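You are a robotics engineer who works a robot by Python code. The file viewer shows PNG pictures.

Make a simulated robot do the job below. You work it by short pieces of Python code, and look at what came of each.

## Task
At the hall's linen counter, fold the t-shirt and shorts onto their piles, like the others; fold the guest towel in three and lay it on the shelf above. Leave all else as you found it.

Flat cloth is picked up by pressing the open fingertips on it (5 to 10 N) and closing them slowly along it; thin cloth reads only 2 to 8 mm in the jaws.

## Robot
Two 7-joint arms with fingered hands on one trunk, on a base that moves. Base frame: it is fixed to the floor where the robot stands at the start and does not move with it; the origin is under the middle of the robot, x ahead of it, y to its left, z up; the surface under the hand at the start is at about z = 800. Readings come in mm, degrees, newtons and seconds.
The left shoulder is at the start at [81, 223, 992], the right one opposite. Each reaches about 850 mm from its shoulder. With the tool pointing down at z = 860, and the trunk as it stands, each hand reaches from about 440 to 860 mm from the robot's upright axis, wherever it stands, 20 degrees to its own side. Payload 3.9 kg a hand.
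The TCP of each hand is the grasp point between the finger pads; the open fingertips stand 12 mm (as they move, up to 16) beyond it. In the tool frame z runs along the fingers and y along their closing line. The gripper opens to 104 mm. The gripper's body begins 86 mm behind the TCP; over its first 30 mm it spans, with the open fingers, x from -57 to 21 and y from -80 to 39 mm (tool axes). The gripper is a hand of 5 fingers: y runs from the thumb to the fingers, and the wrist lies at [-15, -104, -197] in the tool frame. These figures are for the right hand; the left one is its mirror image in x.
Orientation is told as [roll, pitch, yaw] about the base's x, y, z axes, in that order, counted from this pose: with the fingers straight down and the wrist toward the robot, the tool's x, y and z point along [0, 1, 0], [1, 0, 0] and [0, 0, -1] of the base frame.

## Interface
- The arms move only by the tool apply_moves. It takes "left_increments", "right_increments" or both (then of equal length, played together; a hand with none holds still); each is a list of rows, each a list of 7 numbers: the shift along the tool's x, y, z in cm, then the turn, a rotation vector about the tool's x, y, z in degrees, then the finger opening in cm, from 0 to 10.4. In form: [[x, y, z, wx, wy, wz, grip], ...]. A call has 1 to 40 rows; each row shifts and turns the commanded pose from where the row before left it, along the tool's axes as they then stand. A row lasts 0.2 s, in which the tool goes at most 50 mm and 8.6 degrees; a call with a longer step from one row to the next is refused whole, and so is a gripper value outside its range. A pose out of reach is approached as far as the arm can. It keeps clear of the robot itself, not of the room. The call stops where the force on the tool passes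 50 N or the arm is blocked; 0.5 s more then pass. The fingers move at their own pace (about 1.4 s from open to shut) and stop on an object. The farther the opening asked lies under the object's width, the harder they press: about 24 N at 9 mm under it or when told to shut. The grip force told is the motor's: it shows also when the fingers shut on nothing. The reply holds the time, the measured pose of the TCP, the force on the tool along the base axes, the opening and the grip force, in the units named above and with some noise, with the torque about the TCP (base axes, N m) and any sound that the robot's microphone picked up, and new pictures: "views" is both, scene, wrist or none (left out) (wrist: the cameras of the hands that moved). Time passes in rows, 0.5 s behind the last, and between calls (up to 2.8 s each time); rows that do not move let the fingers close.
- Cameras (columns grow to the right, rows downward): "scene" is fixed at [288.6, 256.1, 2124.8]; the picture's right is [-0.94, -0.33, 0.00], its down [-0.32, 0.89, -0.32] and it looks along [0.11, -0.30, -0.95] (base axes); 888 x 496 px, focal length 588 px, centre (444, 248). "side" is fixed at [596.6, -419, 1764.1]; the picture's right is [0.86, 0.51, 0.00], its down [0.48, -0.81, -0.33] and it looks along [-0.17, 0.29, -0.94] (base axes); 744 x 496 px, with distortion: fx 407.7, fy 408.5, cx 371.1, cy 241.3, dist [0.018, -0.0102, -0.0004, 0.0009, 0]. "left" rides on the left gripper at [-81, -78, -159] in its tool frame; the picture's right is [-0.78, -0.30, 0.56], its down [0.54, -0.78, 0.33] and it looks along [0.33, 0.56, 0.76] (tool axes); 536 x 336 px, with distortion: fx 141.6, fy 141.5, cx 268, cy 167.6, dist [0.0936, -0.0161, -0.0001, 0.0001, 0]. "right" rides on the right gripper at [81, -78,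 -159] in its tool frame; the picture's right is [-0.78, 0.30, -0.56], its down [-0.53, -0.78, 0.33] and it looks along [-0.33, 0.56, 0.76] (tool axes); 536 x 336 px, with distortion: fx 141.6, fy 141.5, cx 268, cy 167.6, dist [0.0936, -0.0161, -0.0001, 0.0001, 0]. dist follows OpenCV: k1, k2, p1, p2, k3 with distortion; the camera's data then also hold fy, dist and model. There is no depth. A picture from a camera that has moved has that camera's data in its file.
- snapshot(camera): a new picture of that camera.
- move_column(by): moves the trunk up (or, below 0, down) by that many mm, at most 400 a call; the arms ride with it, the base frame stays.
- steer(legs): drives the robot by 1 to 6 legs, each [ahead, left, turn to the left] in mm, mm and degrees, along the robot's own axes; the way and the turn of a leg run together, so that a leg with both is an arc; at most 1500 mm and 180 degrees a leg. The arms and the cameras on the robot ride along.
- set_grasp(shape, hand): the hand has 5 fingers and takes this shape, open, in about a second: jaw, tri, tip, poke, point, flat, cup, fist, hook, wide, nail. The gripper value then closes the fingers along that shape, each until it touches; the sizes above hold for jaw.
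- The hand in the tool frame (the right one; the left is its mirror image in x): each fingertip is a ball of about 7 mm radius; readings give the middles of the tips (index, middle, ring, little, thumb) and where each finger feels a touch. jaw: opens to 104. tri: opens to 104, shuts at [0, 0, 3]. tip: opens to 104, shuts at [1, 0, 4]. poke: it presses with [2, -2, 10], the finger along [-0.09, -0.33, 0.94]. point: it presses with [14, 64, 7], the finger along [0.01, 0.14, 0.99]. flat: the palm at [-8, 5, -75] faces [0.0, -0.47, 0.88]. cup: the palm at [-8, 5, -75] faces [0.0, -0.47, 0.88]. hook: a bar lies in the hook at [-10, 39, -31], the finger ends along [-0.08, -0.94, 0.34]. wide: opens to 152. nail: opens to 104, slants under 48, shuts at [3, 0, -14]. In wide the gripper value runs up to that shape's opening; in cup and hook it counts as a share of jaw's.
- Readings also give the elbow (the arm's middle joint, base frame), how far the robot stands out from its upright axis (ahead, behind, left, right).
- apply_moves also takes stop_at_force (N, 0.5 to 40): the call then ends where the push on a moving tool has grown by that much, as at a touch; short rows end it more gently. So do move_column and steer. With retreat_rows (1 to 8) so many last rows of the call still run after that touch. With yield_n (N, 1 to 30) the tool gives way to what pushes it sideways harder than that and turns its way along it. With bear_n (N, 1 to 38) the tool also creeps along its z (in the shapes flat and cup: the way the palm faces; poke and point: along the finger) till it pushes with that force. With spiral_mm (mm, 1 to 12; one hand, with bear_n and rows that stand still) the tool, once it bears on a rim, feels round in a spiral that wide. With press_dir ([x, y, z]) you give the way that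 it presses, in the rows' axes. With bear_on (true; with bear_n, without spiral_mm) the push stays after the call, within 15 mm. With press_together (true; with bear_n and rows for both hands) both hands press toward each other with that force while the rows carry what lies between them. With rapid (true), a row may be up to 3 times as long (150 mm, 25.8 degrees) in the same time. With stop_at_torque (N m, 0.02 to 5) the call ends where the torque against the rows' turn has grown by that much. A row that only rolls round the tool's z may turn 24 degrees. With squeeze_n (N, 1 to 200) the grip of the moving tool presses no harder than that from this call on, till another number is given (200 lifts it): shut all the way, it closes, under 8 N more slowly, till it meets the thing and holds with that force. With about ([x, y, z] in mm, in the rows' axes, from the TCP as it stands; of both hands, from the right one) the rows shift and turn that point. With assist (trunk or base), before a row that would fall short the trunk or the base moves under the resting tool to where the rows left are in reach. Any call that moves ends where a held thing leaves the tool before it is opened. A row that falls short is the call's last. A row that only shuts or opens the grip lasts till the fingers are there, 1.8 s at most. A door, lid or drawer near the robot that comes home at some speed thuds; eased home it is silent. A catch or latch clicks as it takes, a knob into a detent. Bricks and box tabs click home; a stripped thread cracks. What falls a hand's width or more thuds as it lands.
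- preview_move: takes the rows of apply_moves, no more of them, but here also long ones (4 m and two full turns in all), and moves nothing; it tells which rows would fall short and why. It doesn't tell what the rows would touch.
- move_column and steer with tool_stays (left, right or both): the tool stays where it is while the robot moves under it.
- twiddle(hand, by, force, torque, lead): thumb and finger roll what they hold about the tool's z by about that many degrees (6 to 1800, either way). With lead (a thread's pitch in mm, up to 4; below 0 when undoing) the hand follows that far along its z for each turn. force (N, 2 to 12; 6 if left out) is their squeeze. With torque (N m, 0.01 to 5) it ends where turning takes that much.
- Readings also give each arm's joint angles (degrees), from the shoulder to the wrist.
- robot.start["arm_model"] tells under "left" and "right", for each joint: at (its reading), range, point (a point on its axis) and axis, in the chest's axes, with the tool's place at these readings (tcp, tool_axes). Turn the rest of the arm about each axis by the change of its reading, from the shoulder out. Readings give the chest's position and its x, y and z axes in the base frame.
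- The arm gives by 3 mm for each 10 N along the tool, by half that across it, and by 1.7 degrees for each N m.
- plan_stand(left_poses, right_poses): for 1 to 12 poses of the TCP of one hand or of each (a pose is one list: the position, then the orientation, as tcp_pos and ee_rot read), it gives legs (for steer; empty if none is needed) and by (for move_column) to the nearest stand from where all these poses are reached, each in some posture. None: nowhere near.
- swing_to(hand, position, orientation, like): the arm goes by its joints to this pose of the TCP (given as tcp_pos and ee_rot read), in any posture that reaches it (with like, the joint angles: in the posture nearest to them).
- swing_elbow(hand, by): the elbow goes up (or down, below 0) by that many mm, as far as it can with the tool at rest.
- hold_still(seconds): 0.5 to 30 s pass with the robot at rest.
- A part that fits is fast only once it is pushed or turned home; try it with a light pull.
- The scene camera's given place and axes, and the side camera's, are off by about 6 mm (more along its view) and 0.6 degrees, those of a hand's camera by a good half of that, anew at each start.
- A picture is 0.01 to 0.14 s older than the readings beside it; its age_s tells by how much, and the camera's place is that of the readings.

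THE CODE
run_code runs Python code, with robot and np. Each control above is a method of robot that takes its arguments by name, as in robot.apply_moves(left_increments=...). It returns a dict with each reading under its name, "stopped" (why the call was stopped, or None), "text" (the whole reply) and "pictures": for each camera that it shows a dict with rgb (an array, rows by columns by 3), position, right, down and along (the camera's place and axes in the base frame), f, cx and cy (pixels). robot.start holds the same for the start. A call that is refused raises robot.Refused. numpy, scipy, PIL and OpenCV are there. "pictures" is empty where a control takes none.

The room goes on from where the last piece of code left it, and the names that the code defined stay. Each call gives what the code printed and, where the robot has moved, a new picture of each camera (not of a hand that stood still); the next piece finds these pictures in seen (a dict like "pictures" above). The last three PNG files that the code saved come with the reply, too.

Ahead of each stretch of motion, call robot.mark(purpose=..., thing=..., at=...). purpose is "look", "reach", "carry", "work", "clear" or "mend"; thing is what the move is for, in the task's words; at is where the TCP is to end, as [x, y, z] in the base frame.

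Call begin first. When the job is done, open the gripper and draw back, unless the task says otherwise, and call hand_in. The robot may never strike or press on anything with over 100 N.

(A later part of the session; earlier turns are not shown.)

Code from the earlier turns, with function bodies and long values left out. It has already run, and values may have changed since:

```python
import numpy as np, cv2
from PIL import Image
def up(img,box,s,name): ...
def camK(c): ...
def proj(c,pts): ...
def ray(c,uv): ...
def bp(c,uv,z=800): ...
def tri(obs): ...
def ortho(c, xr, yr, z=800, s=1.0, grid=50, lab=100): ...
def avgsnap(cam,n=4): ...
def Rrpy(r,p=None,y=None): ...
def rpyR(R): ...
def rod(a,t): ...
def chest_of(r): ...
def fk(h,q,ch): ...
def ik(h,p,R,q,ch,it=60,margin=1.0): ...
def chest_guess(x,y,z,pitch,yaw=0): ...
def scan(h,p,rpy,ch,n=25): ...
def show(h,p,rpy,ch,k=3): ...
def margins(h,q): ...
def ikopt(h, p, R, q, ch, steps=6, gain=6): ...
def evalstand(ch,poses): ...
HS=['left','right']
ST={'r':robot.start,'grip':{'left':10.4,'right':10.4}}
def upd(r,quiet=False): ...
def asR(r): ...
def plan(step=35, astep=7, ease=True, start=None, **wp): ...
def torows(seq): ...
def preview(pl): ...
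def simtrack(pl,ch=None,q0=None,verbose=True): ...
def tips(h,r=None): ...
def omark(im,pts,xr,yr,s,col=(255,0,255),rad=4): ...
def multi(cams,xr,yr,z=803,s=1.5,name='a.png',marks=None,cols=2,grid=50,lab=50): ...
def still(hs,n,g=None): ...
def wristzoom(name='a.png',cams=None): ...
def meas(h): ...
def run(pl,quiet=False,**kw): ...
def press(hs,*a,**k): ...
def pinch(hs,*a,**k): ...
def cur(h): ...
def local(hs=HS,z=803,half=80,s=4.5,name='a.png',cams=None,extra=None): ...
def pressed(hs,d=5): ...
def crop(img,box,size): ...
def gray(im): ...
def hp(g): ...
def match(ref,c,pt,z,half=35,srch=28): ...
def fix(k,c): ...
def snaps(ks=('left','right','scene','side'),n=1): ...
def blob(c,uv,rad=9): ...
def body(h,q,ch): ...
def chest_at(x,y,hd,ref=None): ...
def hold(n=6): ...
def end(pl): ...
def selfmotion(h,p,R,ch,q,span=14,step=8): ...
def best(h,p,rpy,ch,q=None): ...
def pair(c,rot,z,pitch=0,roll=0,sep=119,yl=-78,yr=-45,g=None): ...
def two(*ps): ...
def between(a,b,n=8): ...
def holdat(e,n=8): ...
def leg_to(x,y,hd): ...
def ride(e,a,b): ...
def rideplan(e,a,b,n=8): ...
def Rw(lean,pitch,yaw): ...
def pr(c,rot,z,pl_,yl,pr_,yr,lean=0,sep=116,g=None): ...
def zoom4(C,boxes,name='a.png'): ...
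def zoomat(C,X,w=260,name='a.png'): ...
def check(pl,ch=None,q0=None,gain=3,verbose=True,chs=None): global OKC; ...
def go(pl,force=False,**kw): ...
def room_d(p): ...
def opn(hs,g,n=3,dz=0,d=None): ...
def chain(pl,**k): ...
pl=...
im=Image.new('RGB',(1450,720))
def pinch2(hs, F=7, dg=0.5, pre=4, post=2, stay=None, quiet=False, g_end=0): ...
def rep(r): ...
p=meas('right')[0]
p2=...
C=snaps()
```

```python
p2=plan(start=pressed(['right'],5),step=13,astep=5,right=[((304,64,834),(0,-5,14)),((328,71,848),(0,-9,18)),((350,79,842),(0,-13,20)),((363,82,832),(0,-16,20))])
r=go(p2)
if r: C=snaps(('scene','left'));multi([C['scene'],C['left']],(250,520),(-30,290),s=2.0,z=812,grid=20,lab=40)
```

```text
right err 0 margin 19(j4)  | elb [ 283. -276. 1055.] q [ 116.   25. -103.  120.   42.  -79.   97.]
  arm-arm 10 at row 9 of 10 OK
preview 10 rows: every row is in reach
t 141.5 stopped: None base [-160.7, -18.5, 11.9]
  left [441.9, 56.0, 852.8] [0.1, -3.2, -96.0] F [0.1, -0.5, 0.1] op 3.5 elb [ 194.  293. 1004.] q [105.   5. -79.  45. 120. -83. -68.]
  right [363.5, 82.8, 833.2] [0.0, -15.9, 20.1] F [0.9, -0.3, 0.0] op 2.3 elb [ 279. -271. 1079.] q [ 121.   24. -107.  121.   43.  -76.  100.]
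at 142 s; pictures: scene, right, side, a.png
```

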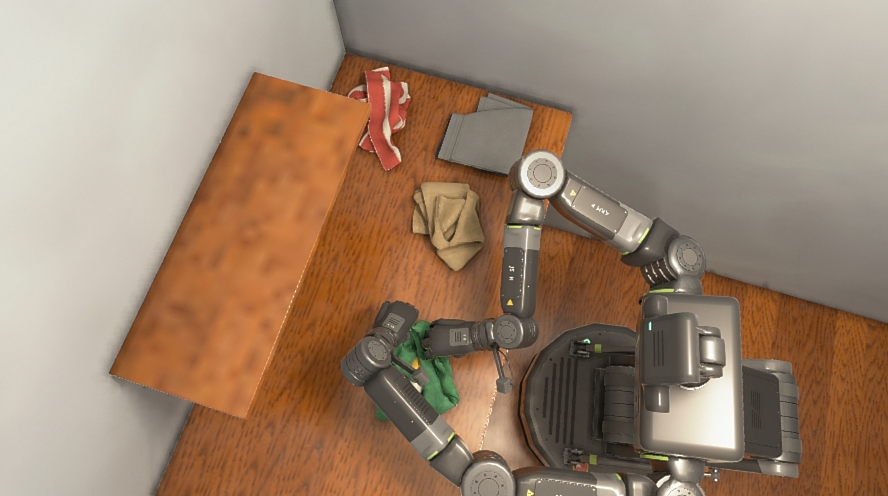

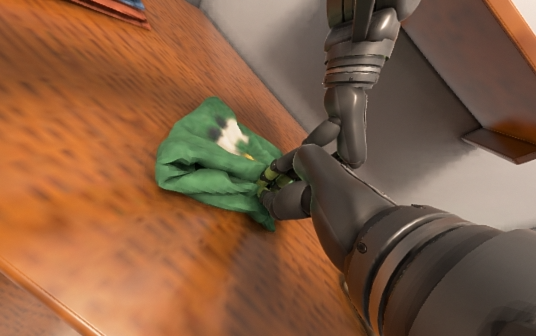

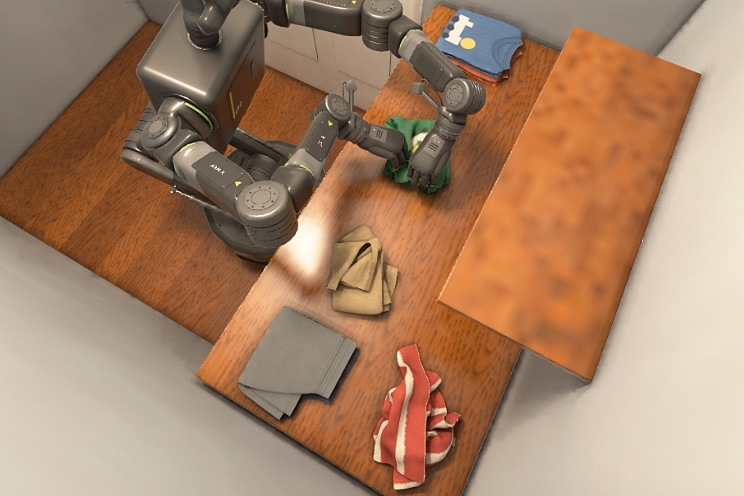

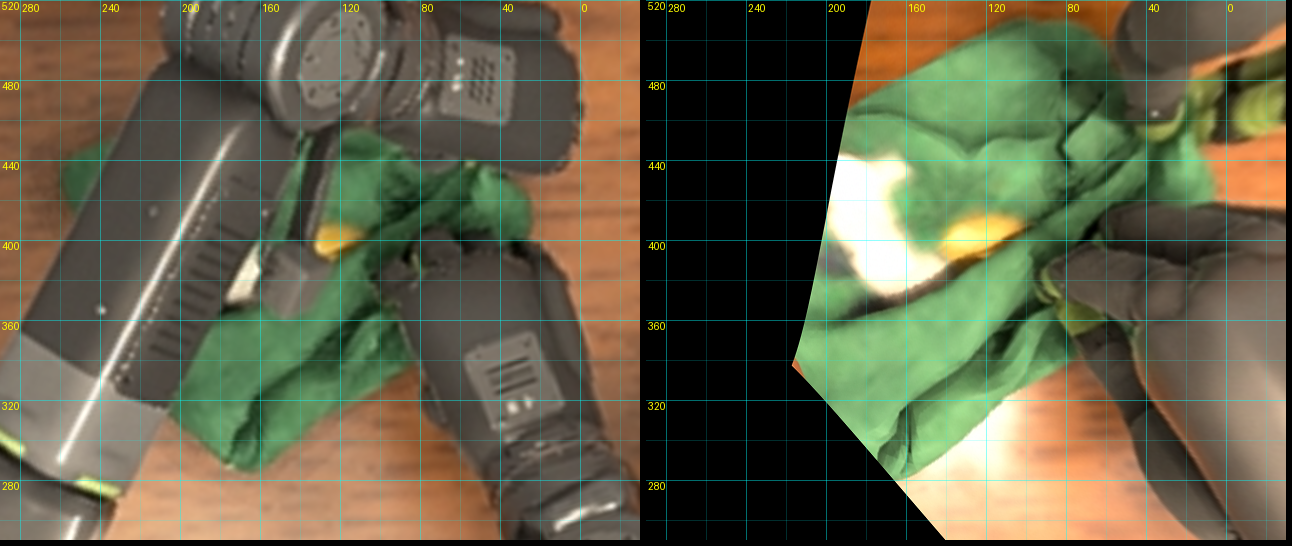

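```python
pl=chain(opn(['right'],2.6,3,1),step=22,right=[((366,83,858),(0,-14,20)),((330,85,885),(0,-8,15)),((235,110,890),(0,-4,10))])
r=go(pl,quiet=True)
if r and not r['stopped']:
    r=go(plan(step=14,astep=5,left=[((415,36,856),(0,-3,-82)),((392,22,832),(0,0,-70))]))
    C=snaps(('scene','side','left','right'));multi([C['scene'],C['side'],C['left'],C['right']],(260,560),(-40,280),s=1.8,z=812,grid=20,lab=40)
```

```text
right err 0 margin 22(j4)  | elb [ 247. -189. 1161.] q [135.   9. -98. 122.  77. -89. 115.]
  arm-arm 6 at row 4 of 13 NOT OK
not run
at 142 s; pictures: none, as the robot has not moved
```

```python
pl=chain(opn(['right'],2.6,3,1),step=22,right=[((357,81,855),(0,-17,20)),((320,85,882),(0,-10,15)),((235,110,890),(0,-4,10))])
r=go(pl,quiet=True)
if r and not r['stopped']:
    r=go(plan(step=14,astep=5,left=[((415,36,856),(0,-3,-82)),((392,22,832),(0,0,-70))]))
    C=snaps(('scene','side','left','right'));multi([C['scene'],C['side'],C['left'],C['right']],(260,560),(-40,280),s=1.8,z=812,grid=20,lab=40)
```

```text
right err 0 margin 22(j4)  | elb [ 247. -189. 1161.] q [135.   9. -97. 122.  77. -89. 115.]
  arm-arm 9 at row 3 of 13 OK
preview 13 rows: every row is in reach
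left err 0 margin 28(j2)  | elb [ 172.  353. 1002.] q [105.  16. -85.  80. 102. -60. -20.]
  arm-arm -1 at row 7 of 8 NOT OK
not run
at 145 s; pictures: scene, right, side, a.png
```

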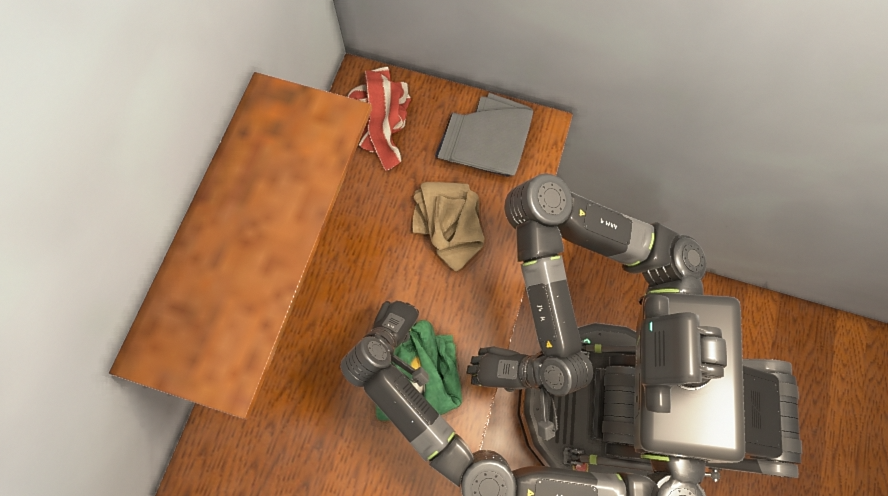

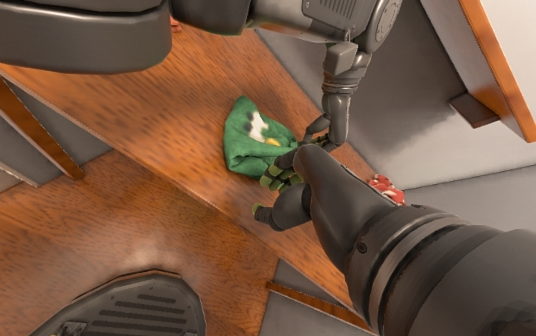

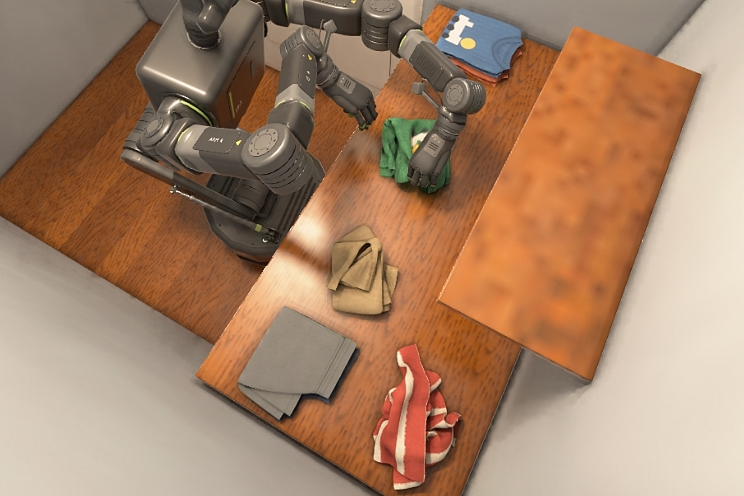

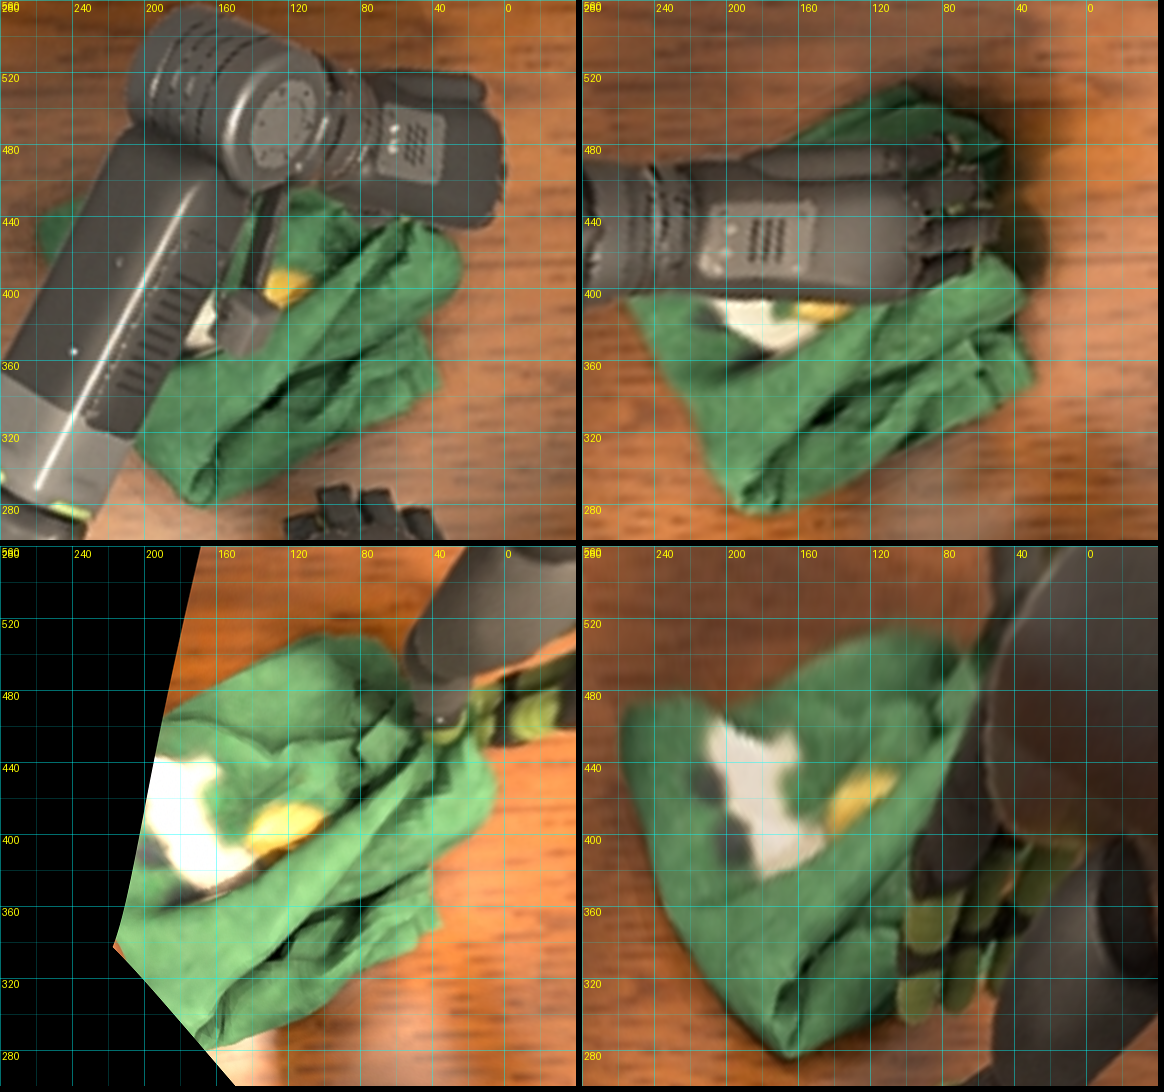

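```python
r=go(plan(step=14,astep=5,left=[((412,36,856),(0,-3,-86)),((384,22,832),(0,-3,-76))],right=[((218,125,885),(0,-4,10)),((205,135,880),(0,-4,10))]))
if r: C=snaps(('scene','side','left','right'));multi([C['scene'],C['side'],C['left'],C['right']],(260,560),(-40,280),s=1.8,z=812,grid=20,lab=40)
```

```text
left err 0 margin 28(j2)  | elb [168. 360. 990.] q [103.  17. -83.  81. 105. -60. -28.]
right err 0 margin 22(j6)  | elb [ 233. -148. 1172.] q [137.   1. -98. 120.  79. -88. 121.]
  arm-arm 18 at row 7 of 8 OK
preview 8 rows: every row is in reach
t 147.3 stopped: None base [-160.7, -18.5, 11.9]
  left [381.7, 22.4, 831.0] [-0.2, -3.2, -76.4] F [0.3, 0.1, 0.5] op 3.5 elb [ 168.  364. 1002.] q [105.  18. -86.  81. 109. -58. -29.]
  right [203.5, 135.6, 878.6] [-0.1, -4.3, 10.1] F [0.5, 0.1, -0.5] op 26.2 elb [ 253. -146. 1135.] q [130.   1. -93. 120.  75. -96. 120.]
at 147 s; pictures: scene, right, left, side, a.png
```

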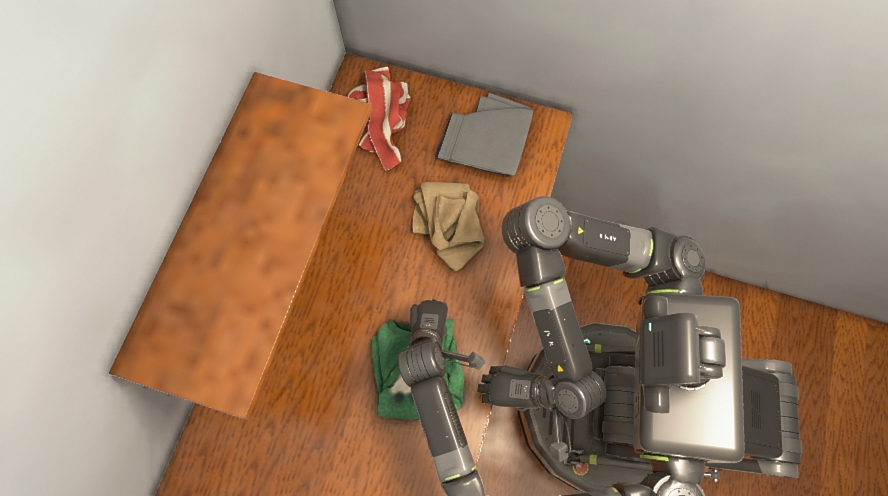

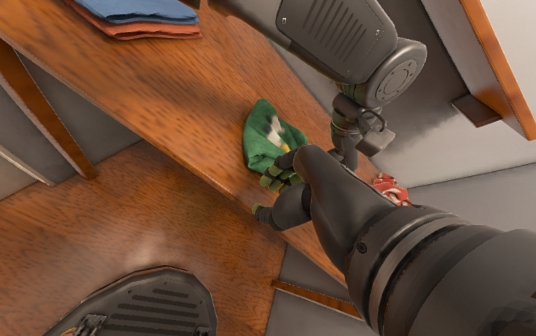

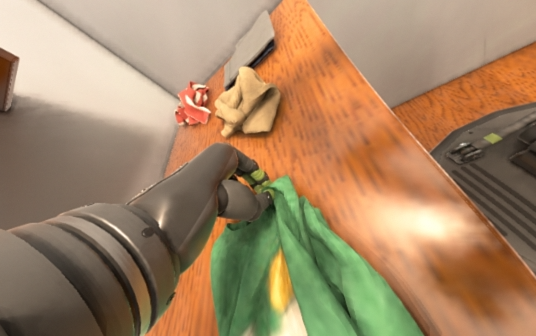

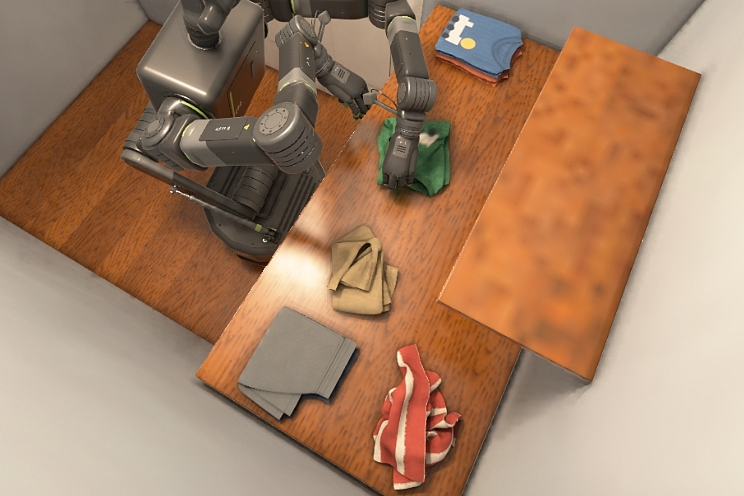

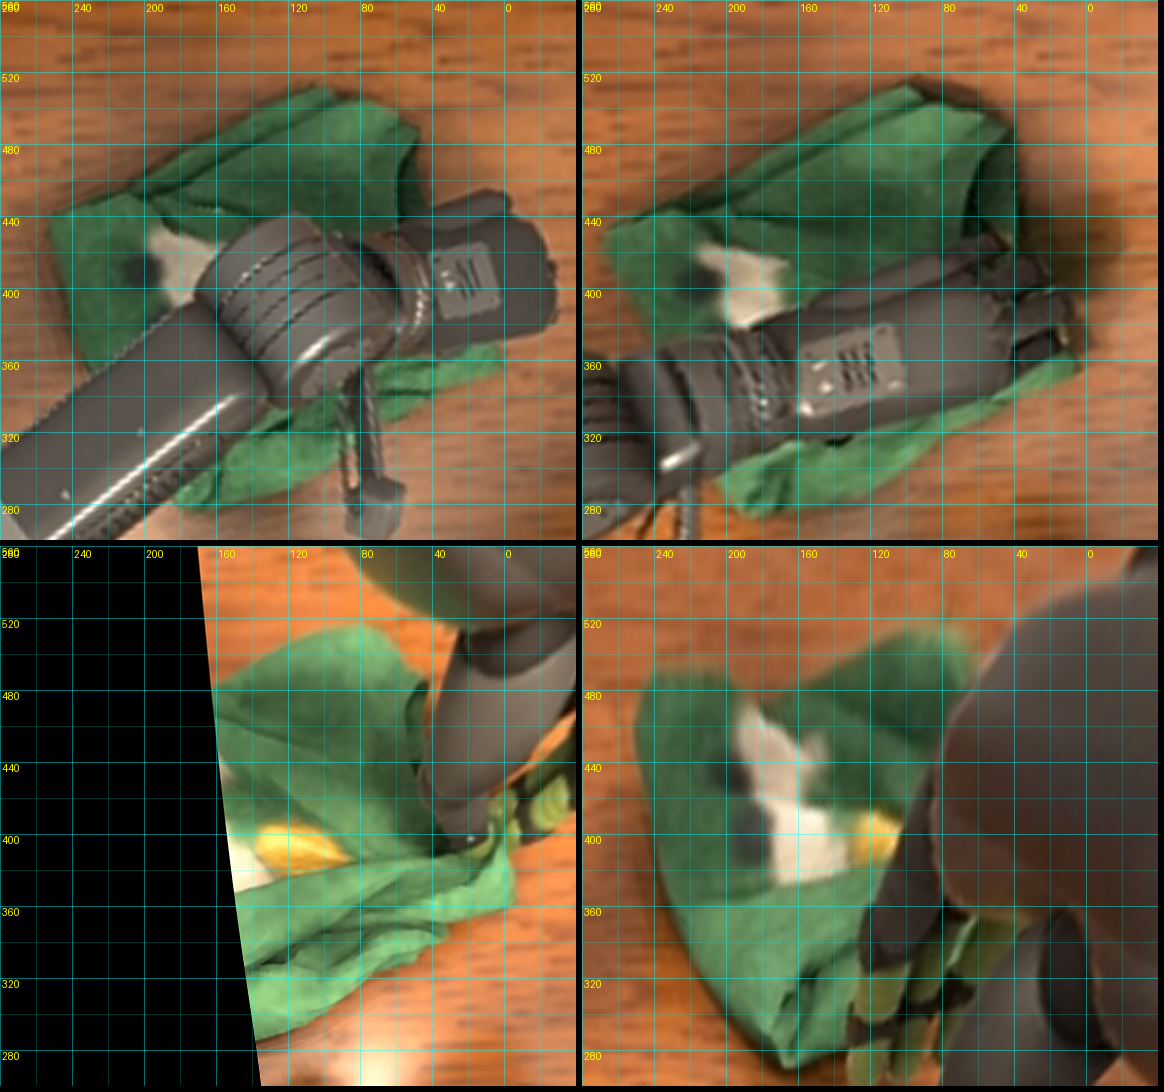

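```python
pl=plan(step=12,left=[((370,14,826),(0,0,-72))]);r=go(pl,quiet=True)
robot.mark(purpose='clear',thing='folded t-shirt',at=[400,120,885])
pl=chain(opn(['left'],3.0,3,0,d={'left':(3,-11,0)}),step=22,left=[((378,-16,829),(0,2,-72)),((384,-8,868),(0,0,-72)),((412,110,885),(0,-4,-72)),((418,215,870),(0,-6,-70))])
r=go(pl)
if r: C=snaps(('scene','side'));multi([C['scene'],C['side']],(260,560),(-40,280),s=2.2,z=815,grid=20,lab=40)
```

```text
left err 0 margin 40(j2)  | elb [ 169.  359. 1008.] q [107.  17. -88.  85. 103. -57. -18.]
  arm-arm 18 at row 0 of 2 OK
preview 2 rows: every row is in reach
left err 0 margin 33(j2)  | elb [114. 441. 985.] q [101.  34. -73.  72. 113. -73. -46.]
  arm-arm 15 at row 4 of 19 OK
preview 19 rows: every row is in reach
t 153.4 stopped: None base [-160.7, -18.5, 11.9]
  left [418.3, 216.3, 870.7] [-0.2, -5.4, -70.0] F [0.8, 0.2, 0.4] op 29.9 elb [ 109.  442. 1000.] q [104.  35. -78.  72. 117. -71. -47.]
  right [203.3, 135.8, 878.6] [-0.1, -4.3, 10.1] F [-0.8, -0.8, 0.0] op 26.2 elb [ 254. -147. 1138.] q [130.   2. -93. 120.  75. -96. 120.]
at 153 s; pictures: scene, left, side, a.png
```

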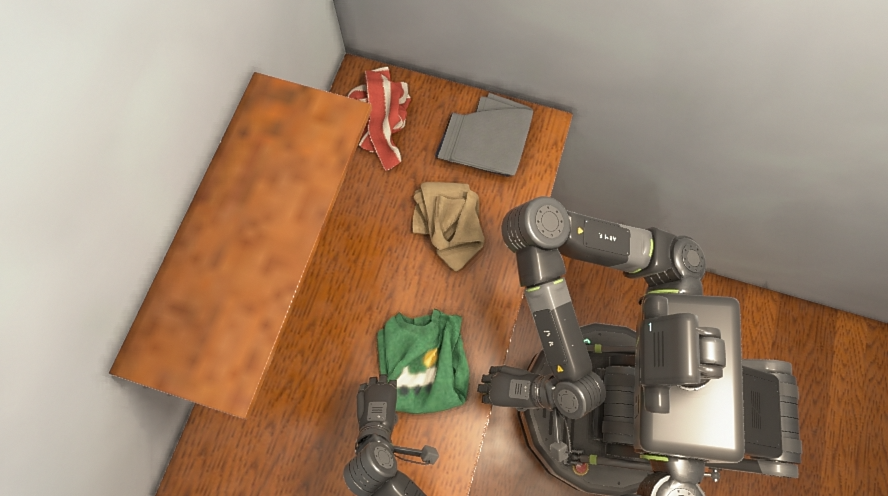

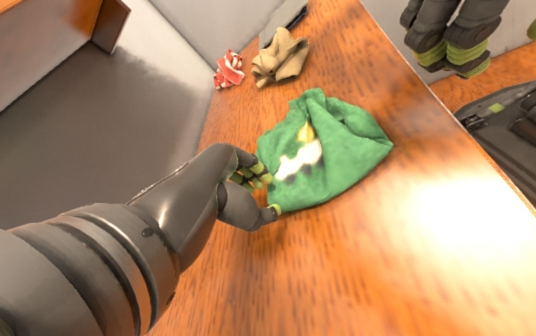

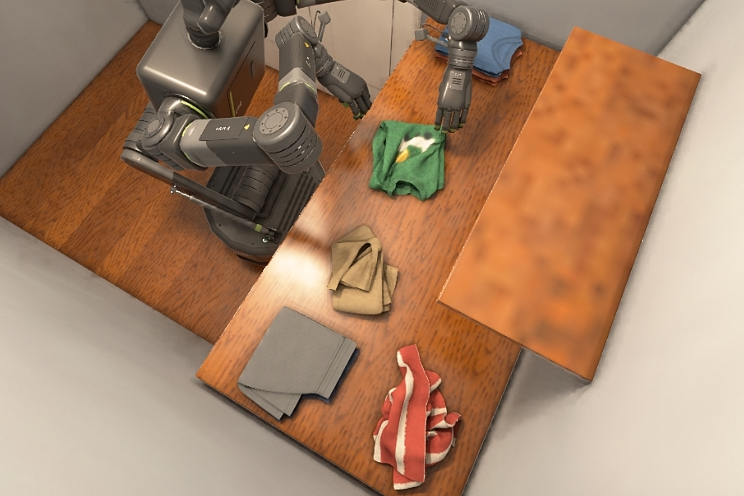

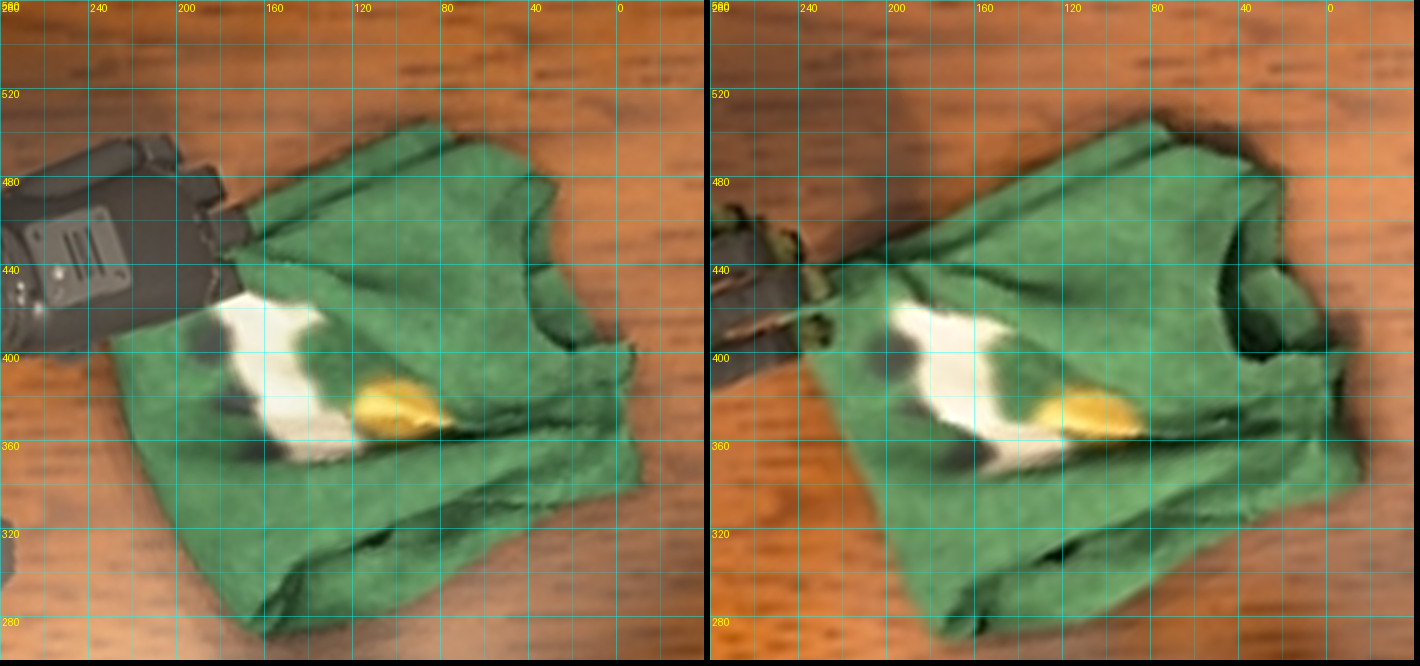

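```python
def pr(c,rot,z,pl_,pr_,lean=0,sep=122,yl=-84,yr=-37,g=None):
    d=np.array([np.cos(np.radians(rot+1.7)),np.sin(np.radians(rot+1.7))])*sep/2
    return ((c[0]+d[0],c[1]+d[1],z),Rw(lean,pl_,rot+yl),g),((c[0]-d[0],c[1]-d[1],z),Rw(lean,pr_,rot+yr),g)
b0=ST['r']['robot x, y, heading'];b1=(-40,-12,40)
for yr in (-37,-28):
    print('yr',yr)
    pa=plan(step=22,**two(pr((345,182),24,840,-3,-4,yr=yr,g=4.6)));Q=check(pa)
    pb=plan(start=end(pa),**two(pr((450,230),35,830,-8,-8,yr=yr)));Q=check(pb,q0=Q)
    Q=check(holdat(end(pb)),q0=Q,chs=between(b0,b1))
    pc=plan(start=end(pb),**two(pr((530,350),60,840,-15,-12,yr=yr),pr((545,470),82,850,-22,-15,4,yr=yr),pr((520,517),92,885,-24,-15,8,yr=yr),pr((410,515),92,880,-15,-10,8,yr=yr),pr((305,512),92,858,-5,-4,8,yr=yr)))
    Q=check(pc,chest_at(*b1),Q)
```

```text
yr -37
left err 0 margin 44(j6)  | elb [ 94. 461. 986.] q [102.  39. -79.  84. 106. -63. -30.]
right err 0 margin 18(j2)  | elb [ 242. -108. 1133.] q [ 130.   -5. -107.   99.   80.  -92.  127.]
  arm-arm 18 at row 6 of 7 OK
left err 0 margin 52(j6)  | elb [128. 423. 971.] q [ 99.  30. -74.  56. 106. -62. -41.]
right err 0 margin 18(j2)  | elb [ 265. -113. 1077.] q [ 120.   -4. -106.   81.   63.  -84.  103.]
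  arm-arm 18 at row 0 of 6 OK
left err 0 margin 26(j2)  | elb [128. 423. 968.] q [ 99.   3. -76.  58. 106. -63. -41.]
right err 0 margin 18(j6)  | elb [ 440.  -30. 1144.] q [ 134.   21. -117.  125.   76.  -97.  140.]
  arm-arm 21 at row 5 of 8 OK
left err 0 margin 24(j2) lw 13(b16 r18) knob 42(b13 r13) pile 42(b4 r6) | elb [-121.  541. 1002.] q [106.  53. -83.  96.  76. -57.  12.]
right err 0 margin 20(j6)  | elb [ 423.   69. 1037.] q [112.   6. -92.  94.  51. -73.  82.]
  arm-arm 17 at row 18 of 19 OK
yr -28
left err 0 margin 44(j6)  | elb [ 94. 461. 986.] q [102.  39. -79.  84. 106. -63. -30.]
right err 0 margin 21(j6)  | elb [ 251. -127. 1128.] q [ 129.   -2. -106.  104.   75.  -89.  121.]
  arm-arm 32 at row 6 of 7 OK
left err 0 margin 52(j6)  | elb [128. 423. 971.] q [ 99.  30. -74.  56. 106. -62. -41.]
right err 0 margin 22(j2)  | elb [ 273. -134. 1071.] q [ 118.    0. -104.   86.   59.  -79.   97.]
  arm-arm 32 at row 0 of 6 OK
left err 0 margin 26(j2)  | elb [128. 423. 968.] q [ 99.   3. -76.  58. 106. -63. -41.]
right err 0 margin 16(j4)  | elb [ 455.  -50. 1126.] q [ 131.   26. -114.  128.   69.  -97.  133.]
  arm-arm 36 at row 6 of 8 OK
left err 0 margin 24(j2) lw 13(b16 r18) knob 42(b13 r13) pile 42(b4 r6) | elb [-121.  541. 1002.] q [106.  53. -83.  96.  76. -57.  12.]
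right err 0 margin 17(j4)  | elb [ 433.   57. 1029.] q [110.   9. -90.  95.  52. -67.  73.]
  arm-arm 30 at row 18 of 19 OK
at 153 s; pictures: none, as the robot has not moved
```

```python
robot.mark(purpose='reach',thing='folded t-shirt',at=[400,208,815])
pa=plan(step=22,left=[((408,214,858),(0,-4,-63),4.6),((400,210,842),(0,-4,-61),4.6)],right=[((265,150,868),(0,-4,0),4.6),((290,156,844),(0,-5,-8),4.6)])
r=go(pa)
if r: local(z=812,half=70,s=4)
```

```text
left err 0 margin 44(j6)  | elb [ 92. 462. 984.] q [101.  39. -78.  84. 107. -64. -32.]
right err 0 margin 19(j2)  | elb [ 245. -117. 1134.] q [ 130.   -4. -106.  102.   77.  -91.  124.]
  arm-arm 28 at row 6 of 7 OK
preview 7 rows: every row is in reach
t 155.5 stopped: None base [-160.7, -18.5, 11.9]
  left [399.8, 208.3, 843.1] [-0.2, -4.4, -61.1] F [0.3, 0.6, -0.2] op 45.2 elb [ 87. 464. 994.] q [104.  40. -83.  84. 110. -61. -33.]
  right [290.1, 155.8, 845.0] [0.3, -4.9, -8.1] F [-1.3, -1.0, 0.5] op 44.2 elb [ 260. -125. 1103.] q [ 124.   -2. -100.  102.   72.  -98.  122.]
at 155 s; pictures: scene, right, left, side, a.png
```

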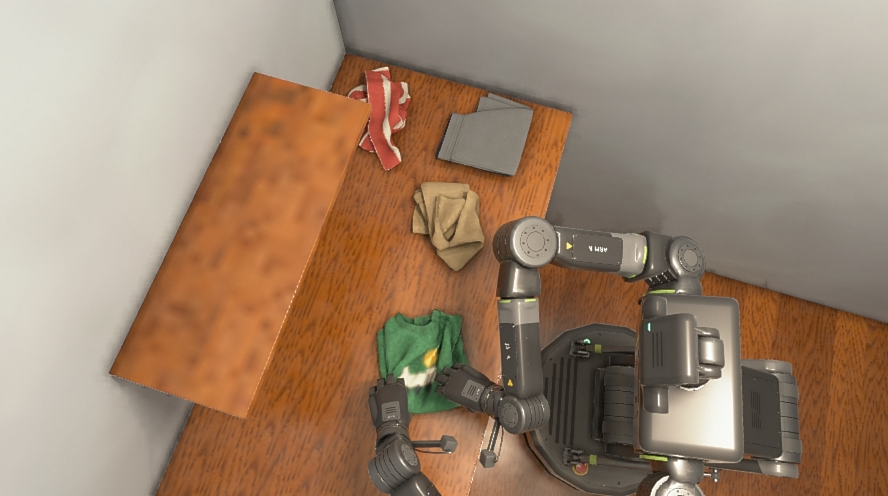

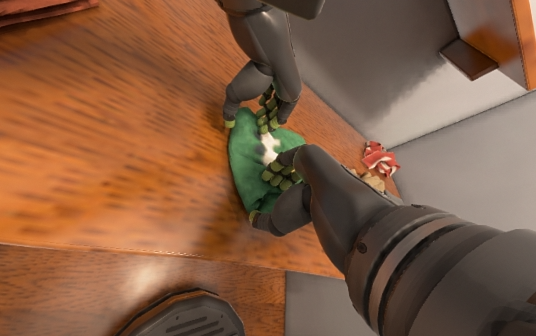

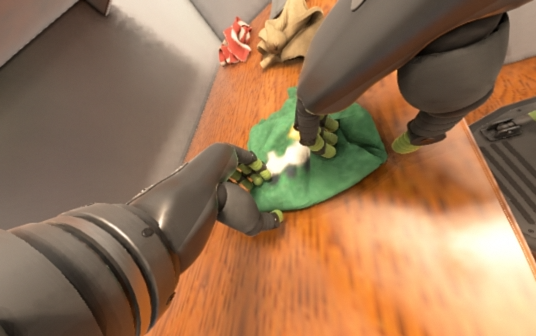

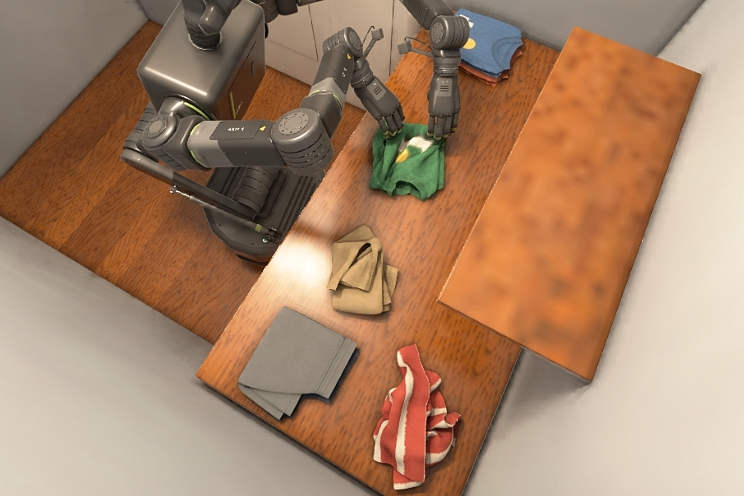

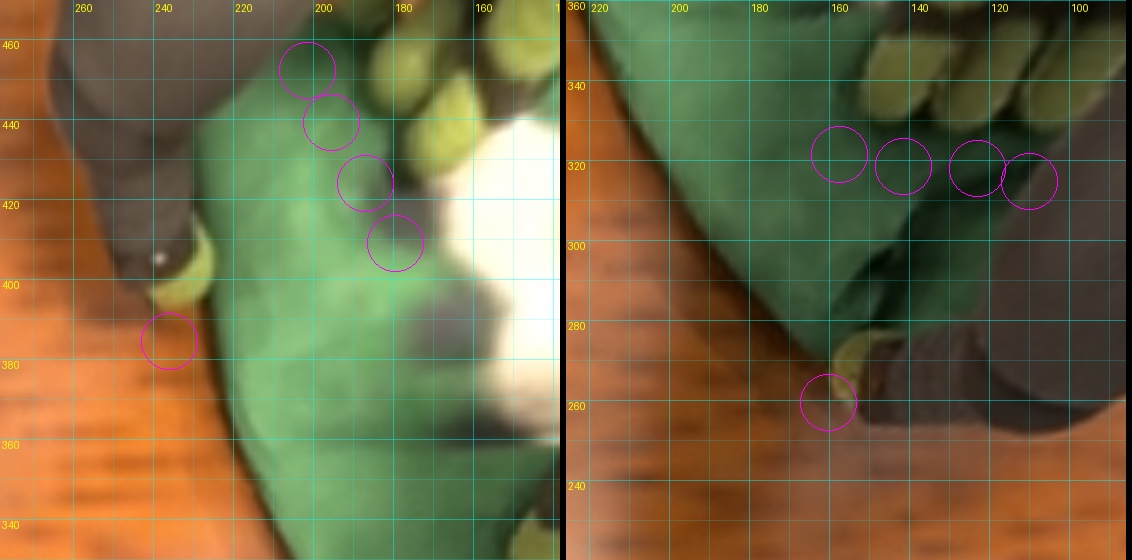

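```python
r=go(plan(left=[((400,207,822),(0,-5,-61))],right=[((292,160,822),(0,-5,-12))],step=12),quiet=True)
r=pinch2(HS,7,pre=5,stay={'left':0.4,'right':0.4})
pL,pR=meas('left')[0],meas('right')[0];SEP=np.linalg.norm((pL-pR)[:2]);print(SEP,np.degrees(np.arctan2(*(pL-pR)[1::-1])))
wristzoom(cams=snaps(HS))
```

```text
left err 0 margin 54(j6)  | elb [ 90. 466. 978.] q [100.  40. -81.  85. 108. -60. -33.]
right err 0 margin 17(j2)  | elb [ 250. -103. 1114.] q [ 127.   -6. -107.  100.   76.  -93.  128.]
  arm-arm 18 at row 3 of 4 OK
preview 4 rows: every row is in reach
t 161.8 stopped: None base [-160.7, -18.5, 11.9]
  left [404.4, 199.8, 817.8] [0.6, -5.3, -61.0] F [-1.3, 0.4, 7.5] op 10.9 elb [ 93. 459. 981.] q [101.  39. -83.  85. 108. -57. -34.]
  right [301.2, 158.7, 817.8] [0.1, -5.1, -11.6] F [1.5, -0.2, 7.7] op 11.8 elb [ 271. -114. 1050.] q [ 115.   -3.  -98.   98.   64. -104.  122.]
111.0830770189591 21.71520727529519
at 162 s; pictures: scene, right, left, side, a.png
```

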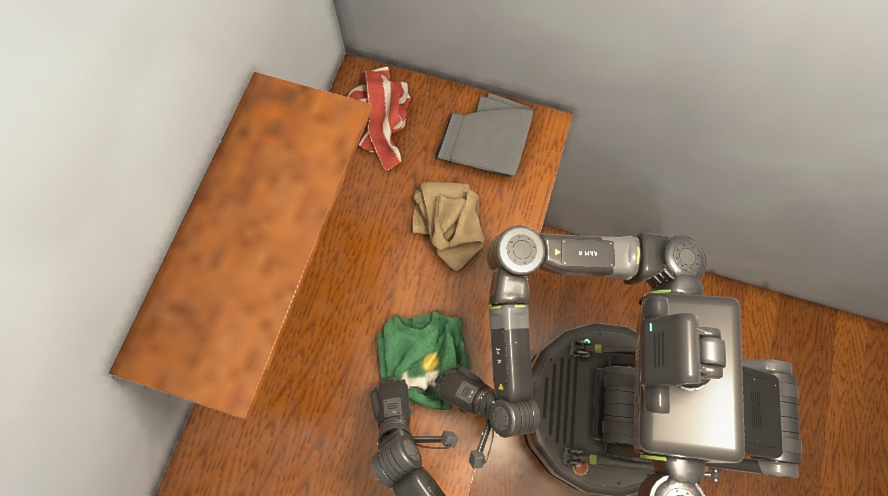

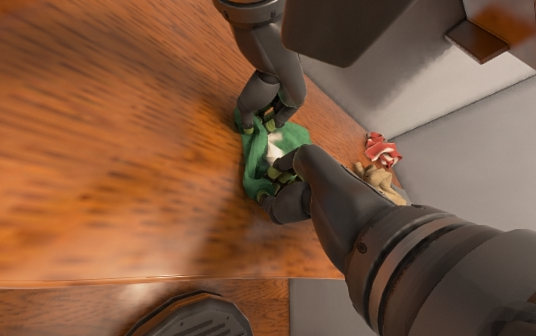

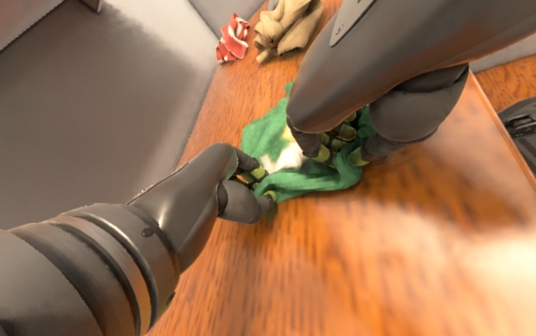

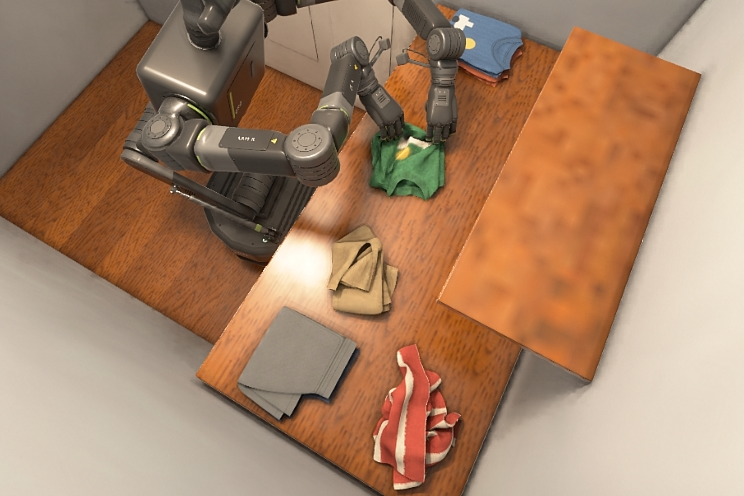

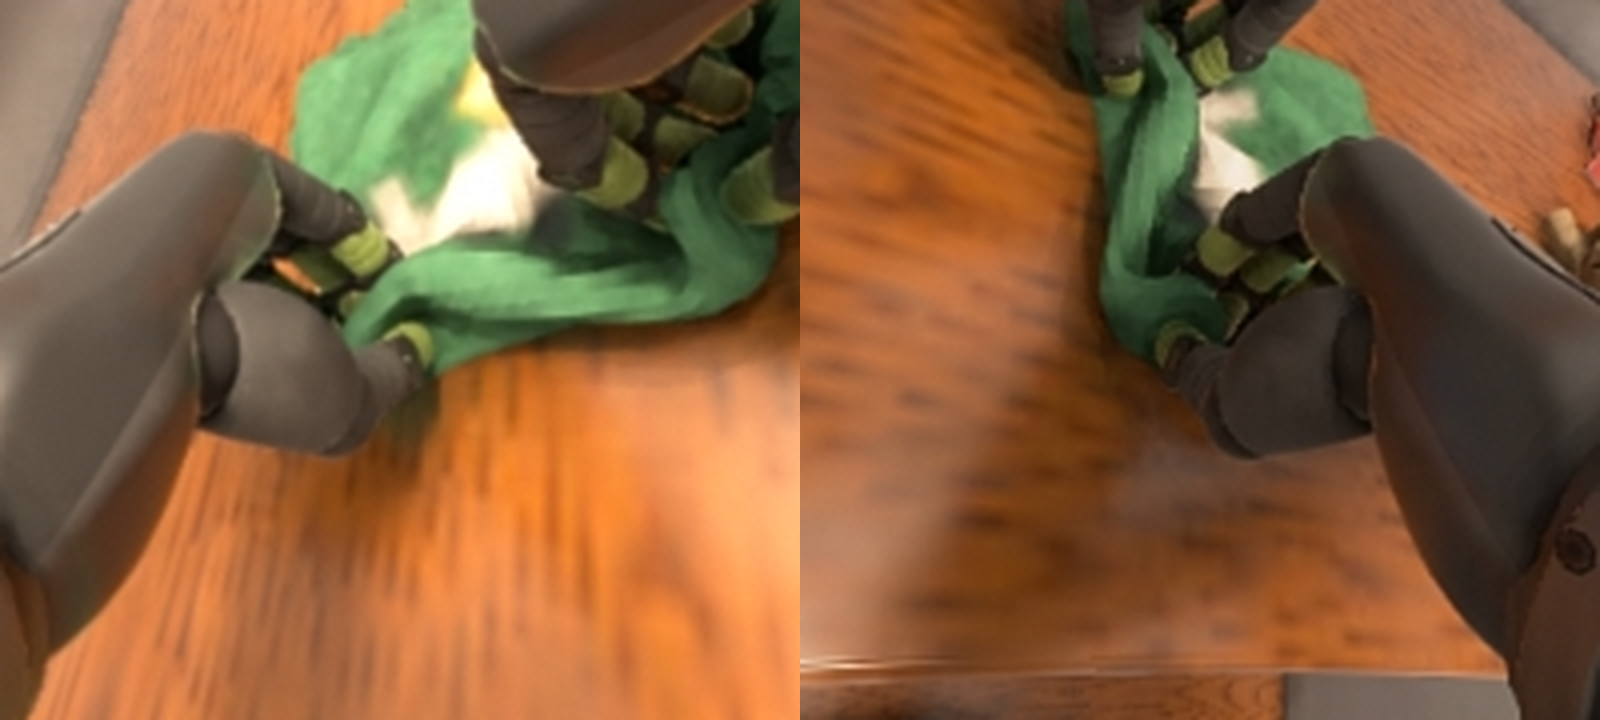

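```python
robot.mark(purpose='carry',thing='folded t-shirt',at=[305,570,858])
def pq(c,rot,z,pl_,pr_,lean=0): return pr(c,rot,z,pl_,pr_,lean,sep=117,yl=-81,yr=-31)
pb=plan(start=pressed(HS),step=22,astep=5,**two(pq((358,194),21,828,-6,-6),pq((400,225),25,830,-8,-8),pq((452,250),34,830,-10,-8)))
r=go(pb,quiet=True)
if r and not r['stopped']:
    b0=ST['r']['robot x, y, heading'];check(hold(8),chs=between(b0,b1))
    if OKC: r=upd(robot.steer(legs=[leg_to(*b1)],tool_stays='both'))
```

```text
left err 0 margin 53(j6)  | elb [119. 433. 969.] q [ 98.  32. -74.  57. 108. -60. -42.]
right err 0 margin 13(j6)  | elb [ 266. -105. 1058.] q [ 116.   -5. -102.   78.   59.  -82.   96.]
  arm-arm 16 at row 0 of 9 OK
preview 9 rows: every row is in reach
left err 0 margin 29(j2)  | elb [118. 434. 970.] q [ 99.   6. -77.  58. 108. -61. -41.]
right err 0 margin 12(j6)  | elb [ 460.  -29. 1099.] q [ 125.   24. -108.  122.   69. -103.  132.]
  arm-arm 19 at row 4 of 8 OK
t 169.0 stopped: None base [-38.6, -10.2, 39.7]
  left [501.0, 281.9, 829.9] [-0.3, -9.5, -47.0] F [-0.6, -1.1, 0.0] op 5.5 elb [122. 437. 983.] q [101.   7. -81.  60. 112. -58. -42.]
  right [406.6, 210.7, 829.6] [0.1, -7.8, 2.6] F [-0.4, 1.1, 0.7] op 6.3 elb [ 474.  -36. 1034.] q [ 112.   26.  -95.  122.   60. -115.  126.]
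at 169 s; pictures: scene, right, left, side
```

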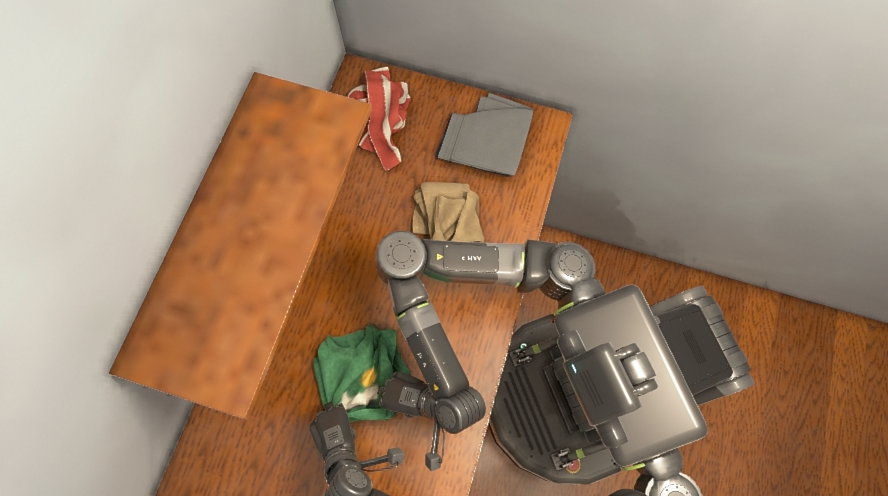

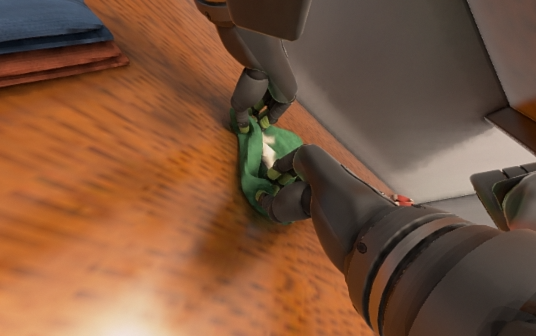

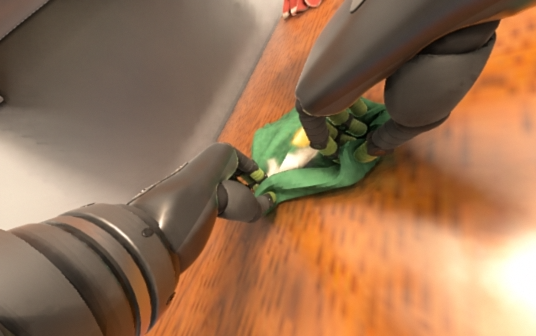

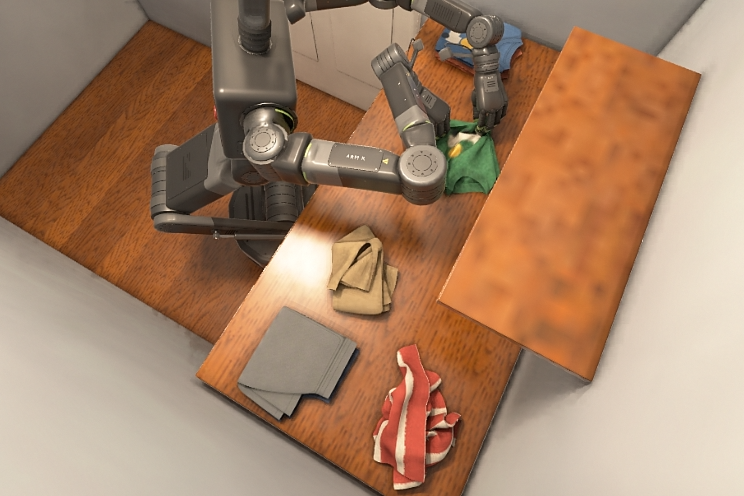

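```python
pc=plan(step=22,astep=4,**two(pq((528,335),56,835,-12,-10),pq((562,440),78,845,-17,-13,3),pq((558,508),92,858,-20,-14,7),pq((505,516),91,885,-22,-14,8)))
r=go(pc)
if r: C=snaps();multi([C['side'],C['scene'],C['left'],C['right']],(440,780),(380,680),s=1.7,z=815,grid=20,lab=40)
```

```text
left err 0 margin 26(j2) lw 27(b1 r19) pile 43(b4 r7) | elb [  31.  504. 1001.] q [105.  27. -86.  63.  71. -36.  11.]
right err 0 margin 3(j6)  | elb [ 467.   -3. 1008.] q [106.  20. -87.  78.  51. -49.  54.]
  arm-arm 22 at row 0 of 20 OK
preview 20 rows: every row is in reach
t 173.4 stopped: None base [-38.6, -10.2, 39.7]
  left [502.0, 574.2, 884.1] [8.2, -23.3, 6.8] F [-0.2, 0.3, 0.0] op 5.3 elb [  28.  502. 1040.] q [ 113.   27. -101.   64.   79.  -28.   16.]
  right [509.1, 460.6, 886.3] [4.2, -20.9, 58.5] F [-0.2, 0.5, 0.0] op 6.0 elb [ 463.   -2. 1034.] q [112.  20. -96.  78.  54. -45.  58.]
at 175 s; pictures: scene, right, left, side, a.png
```

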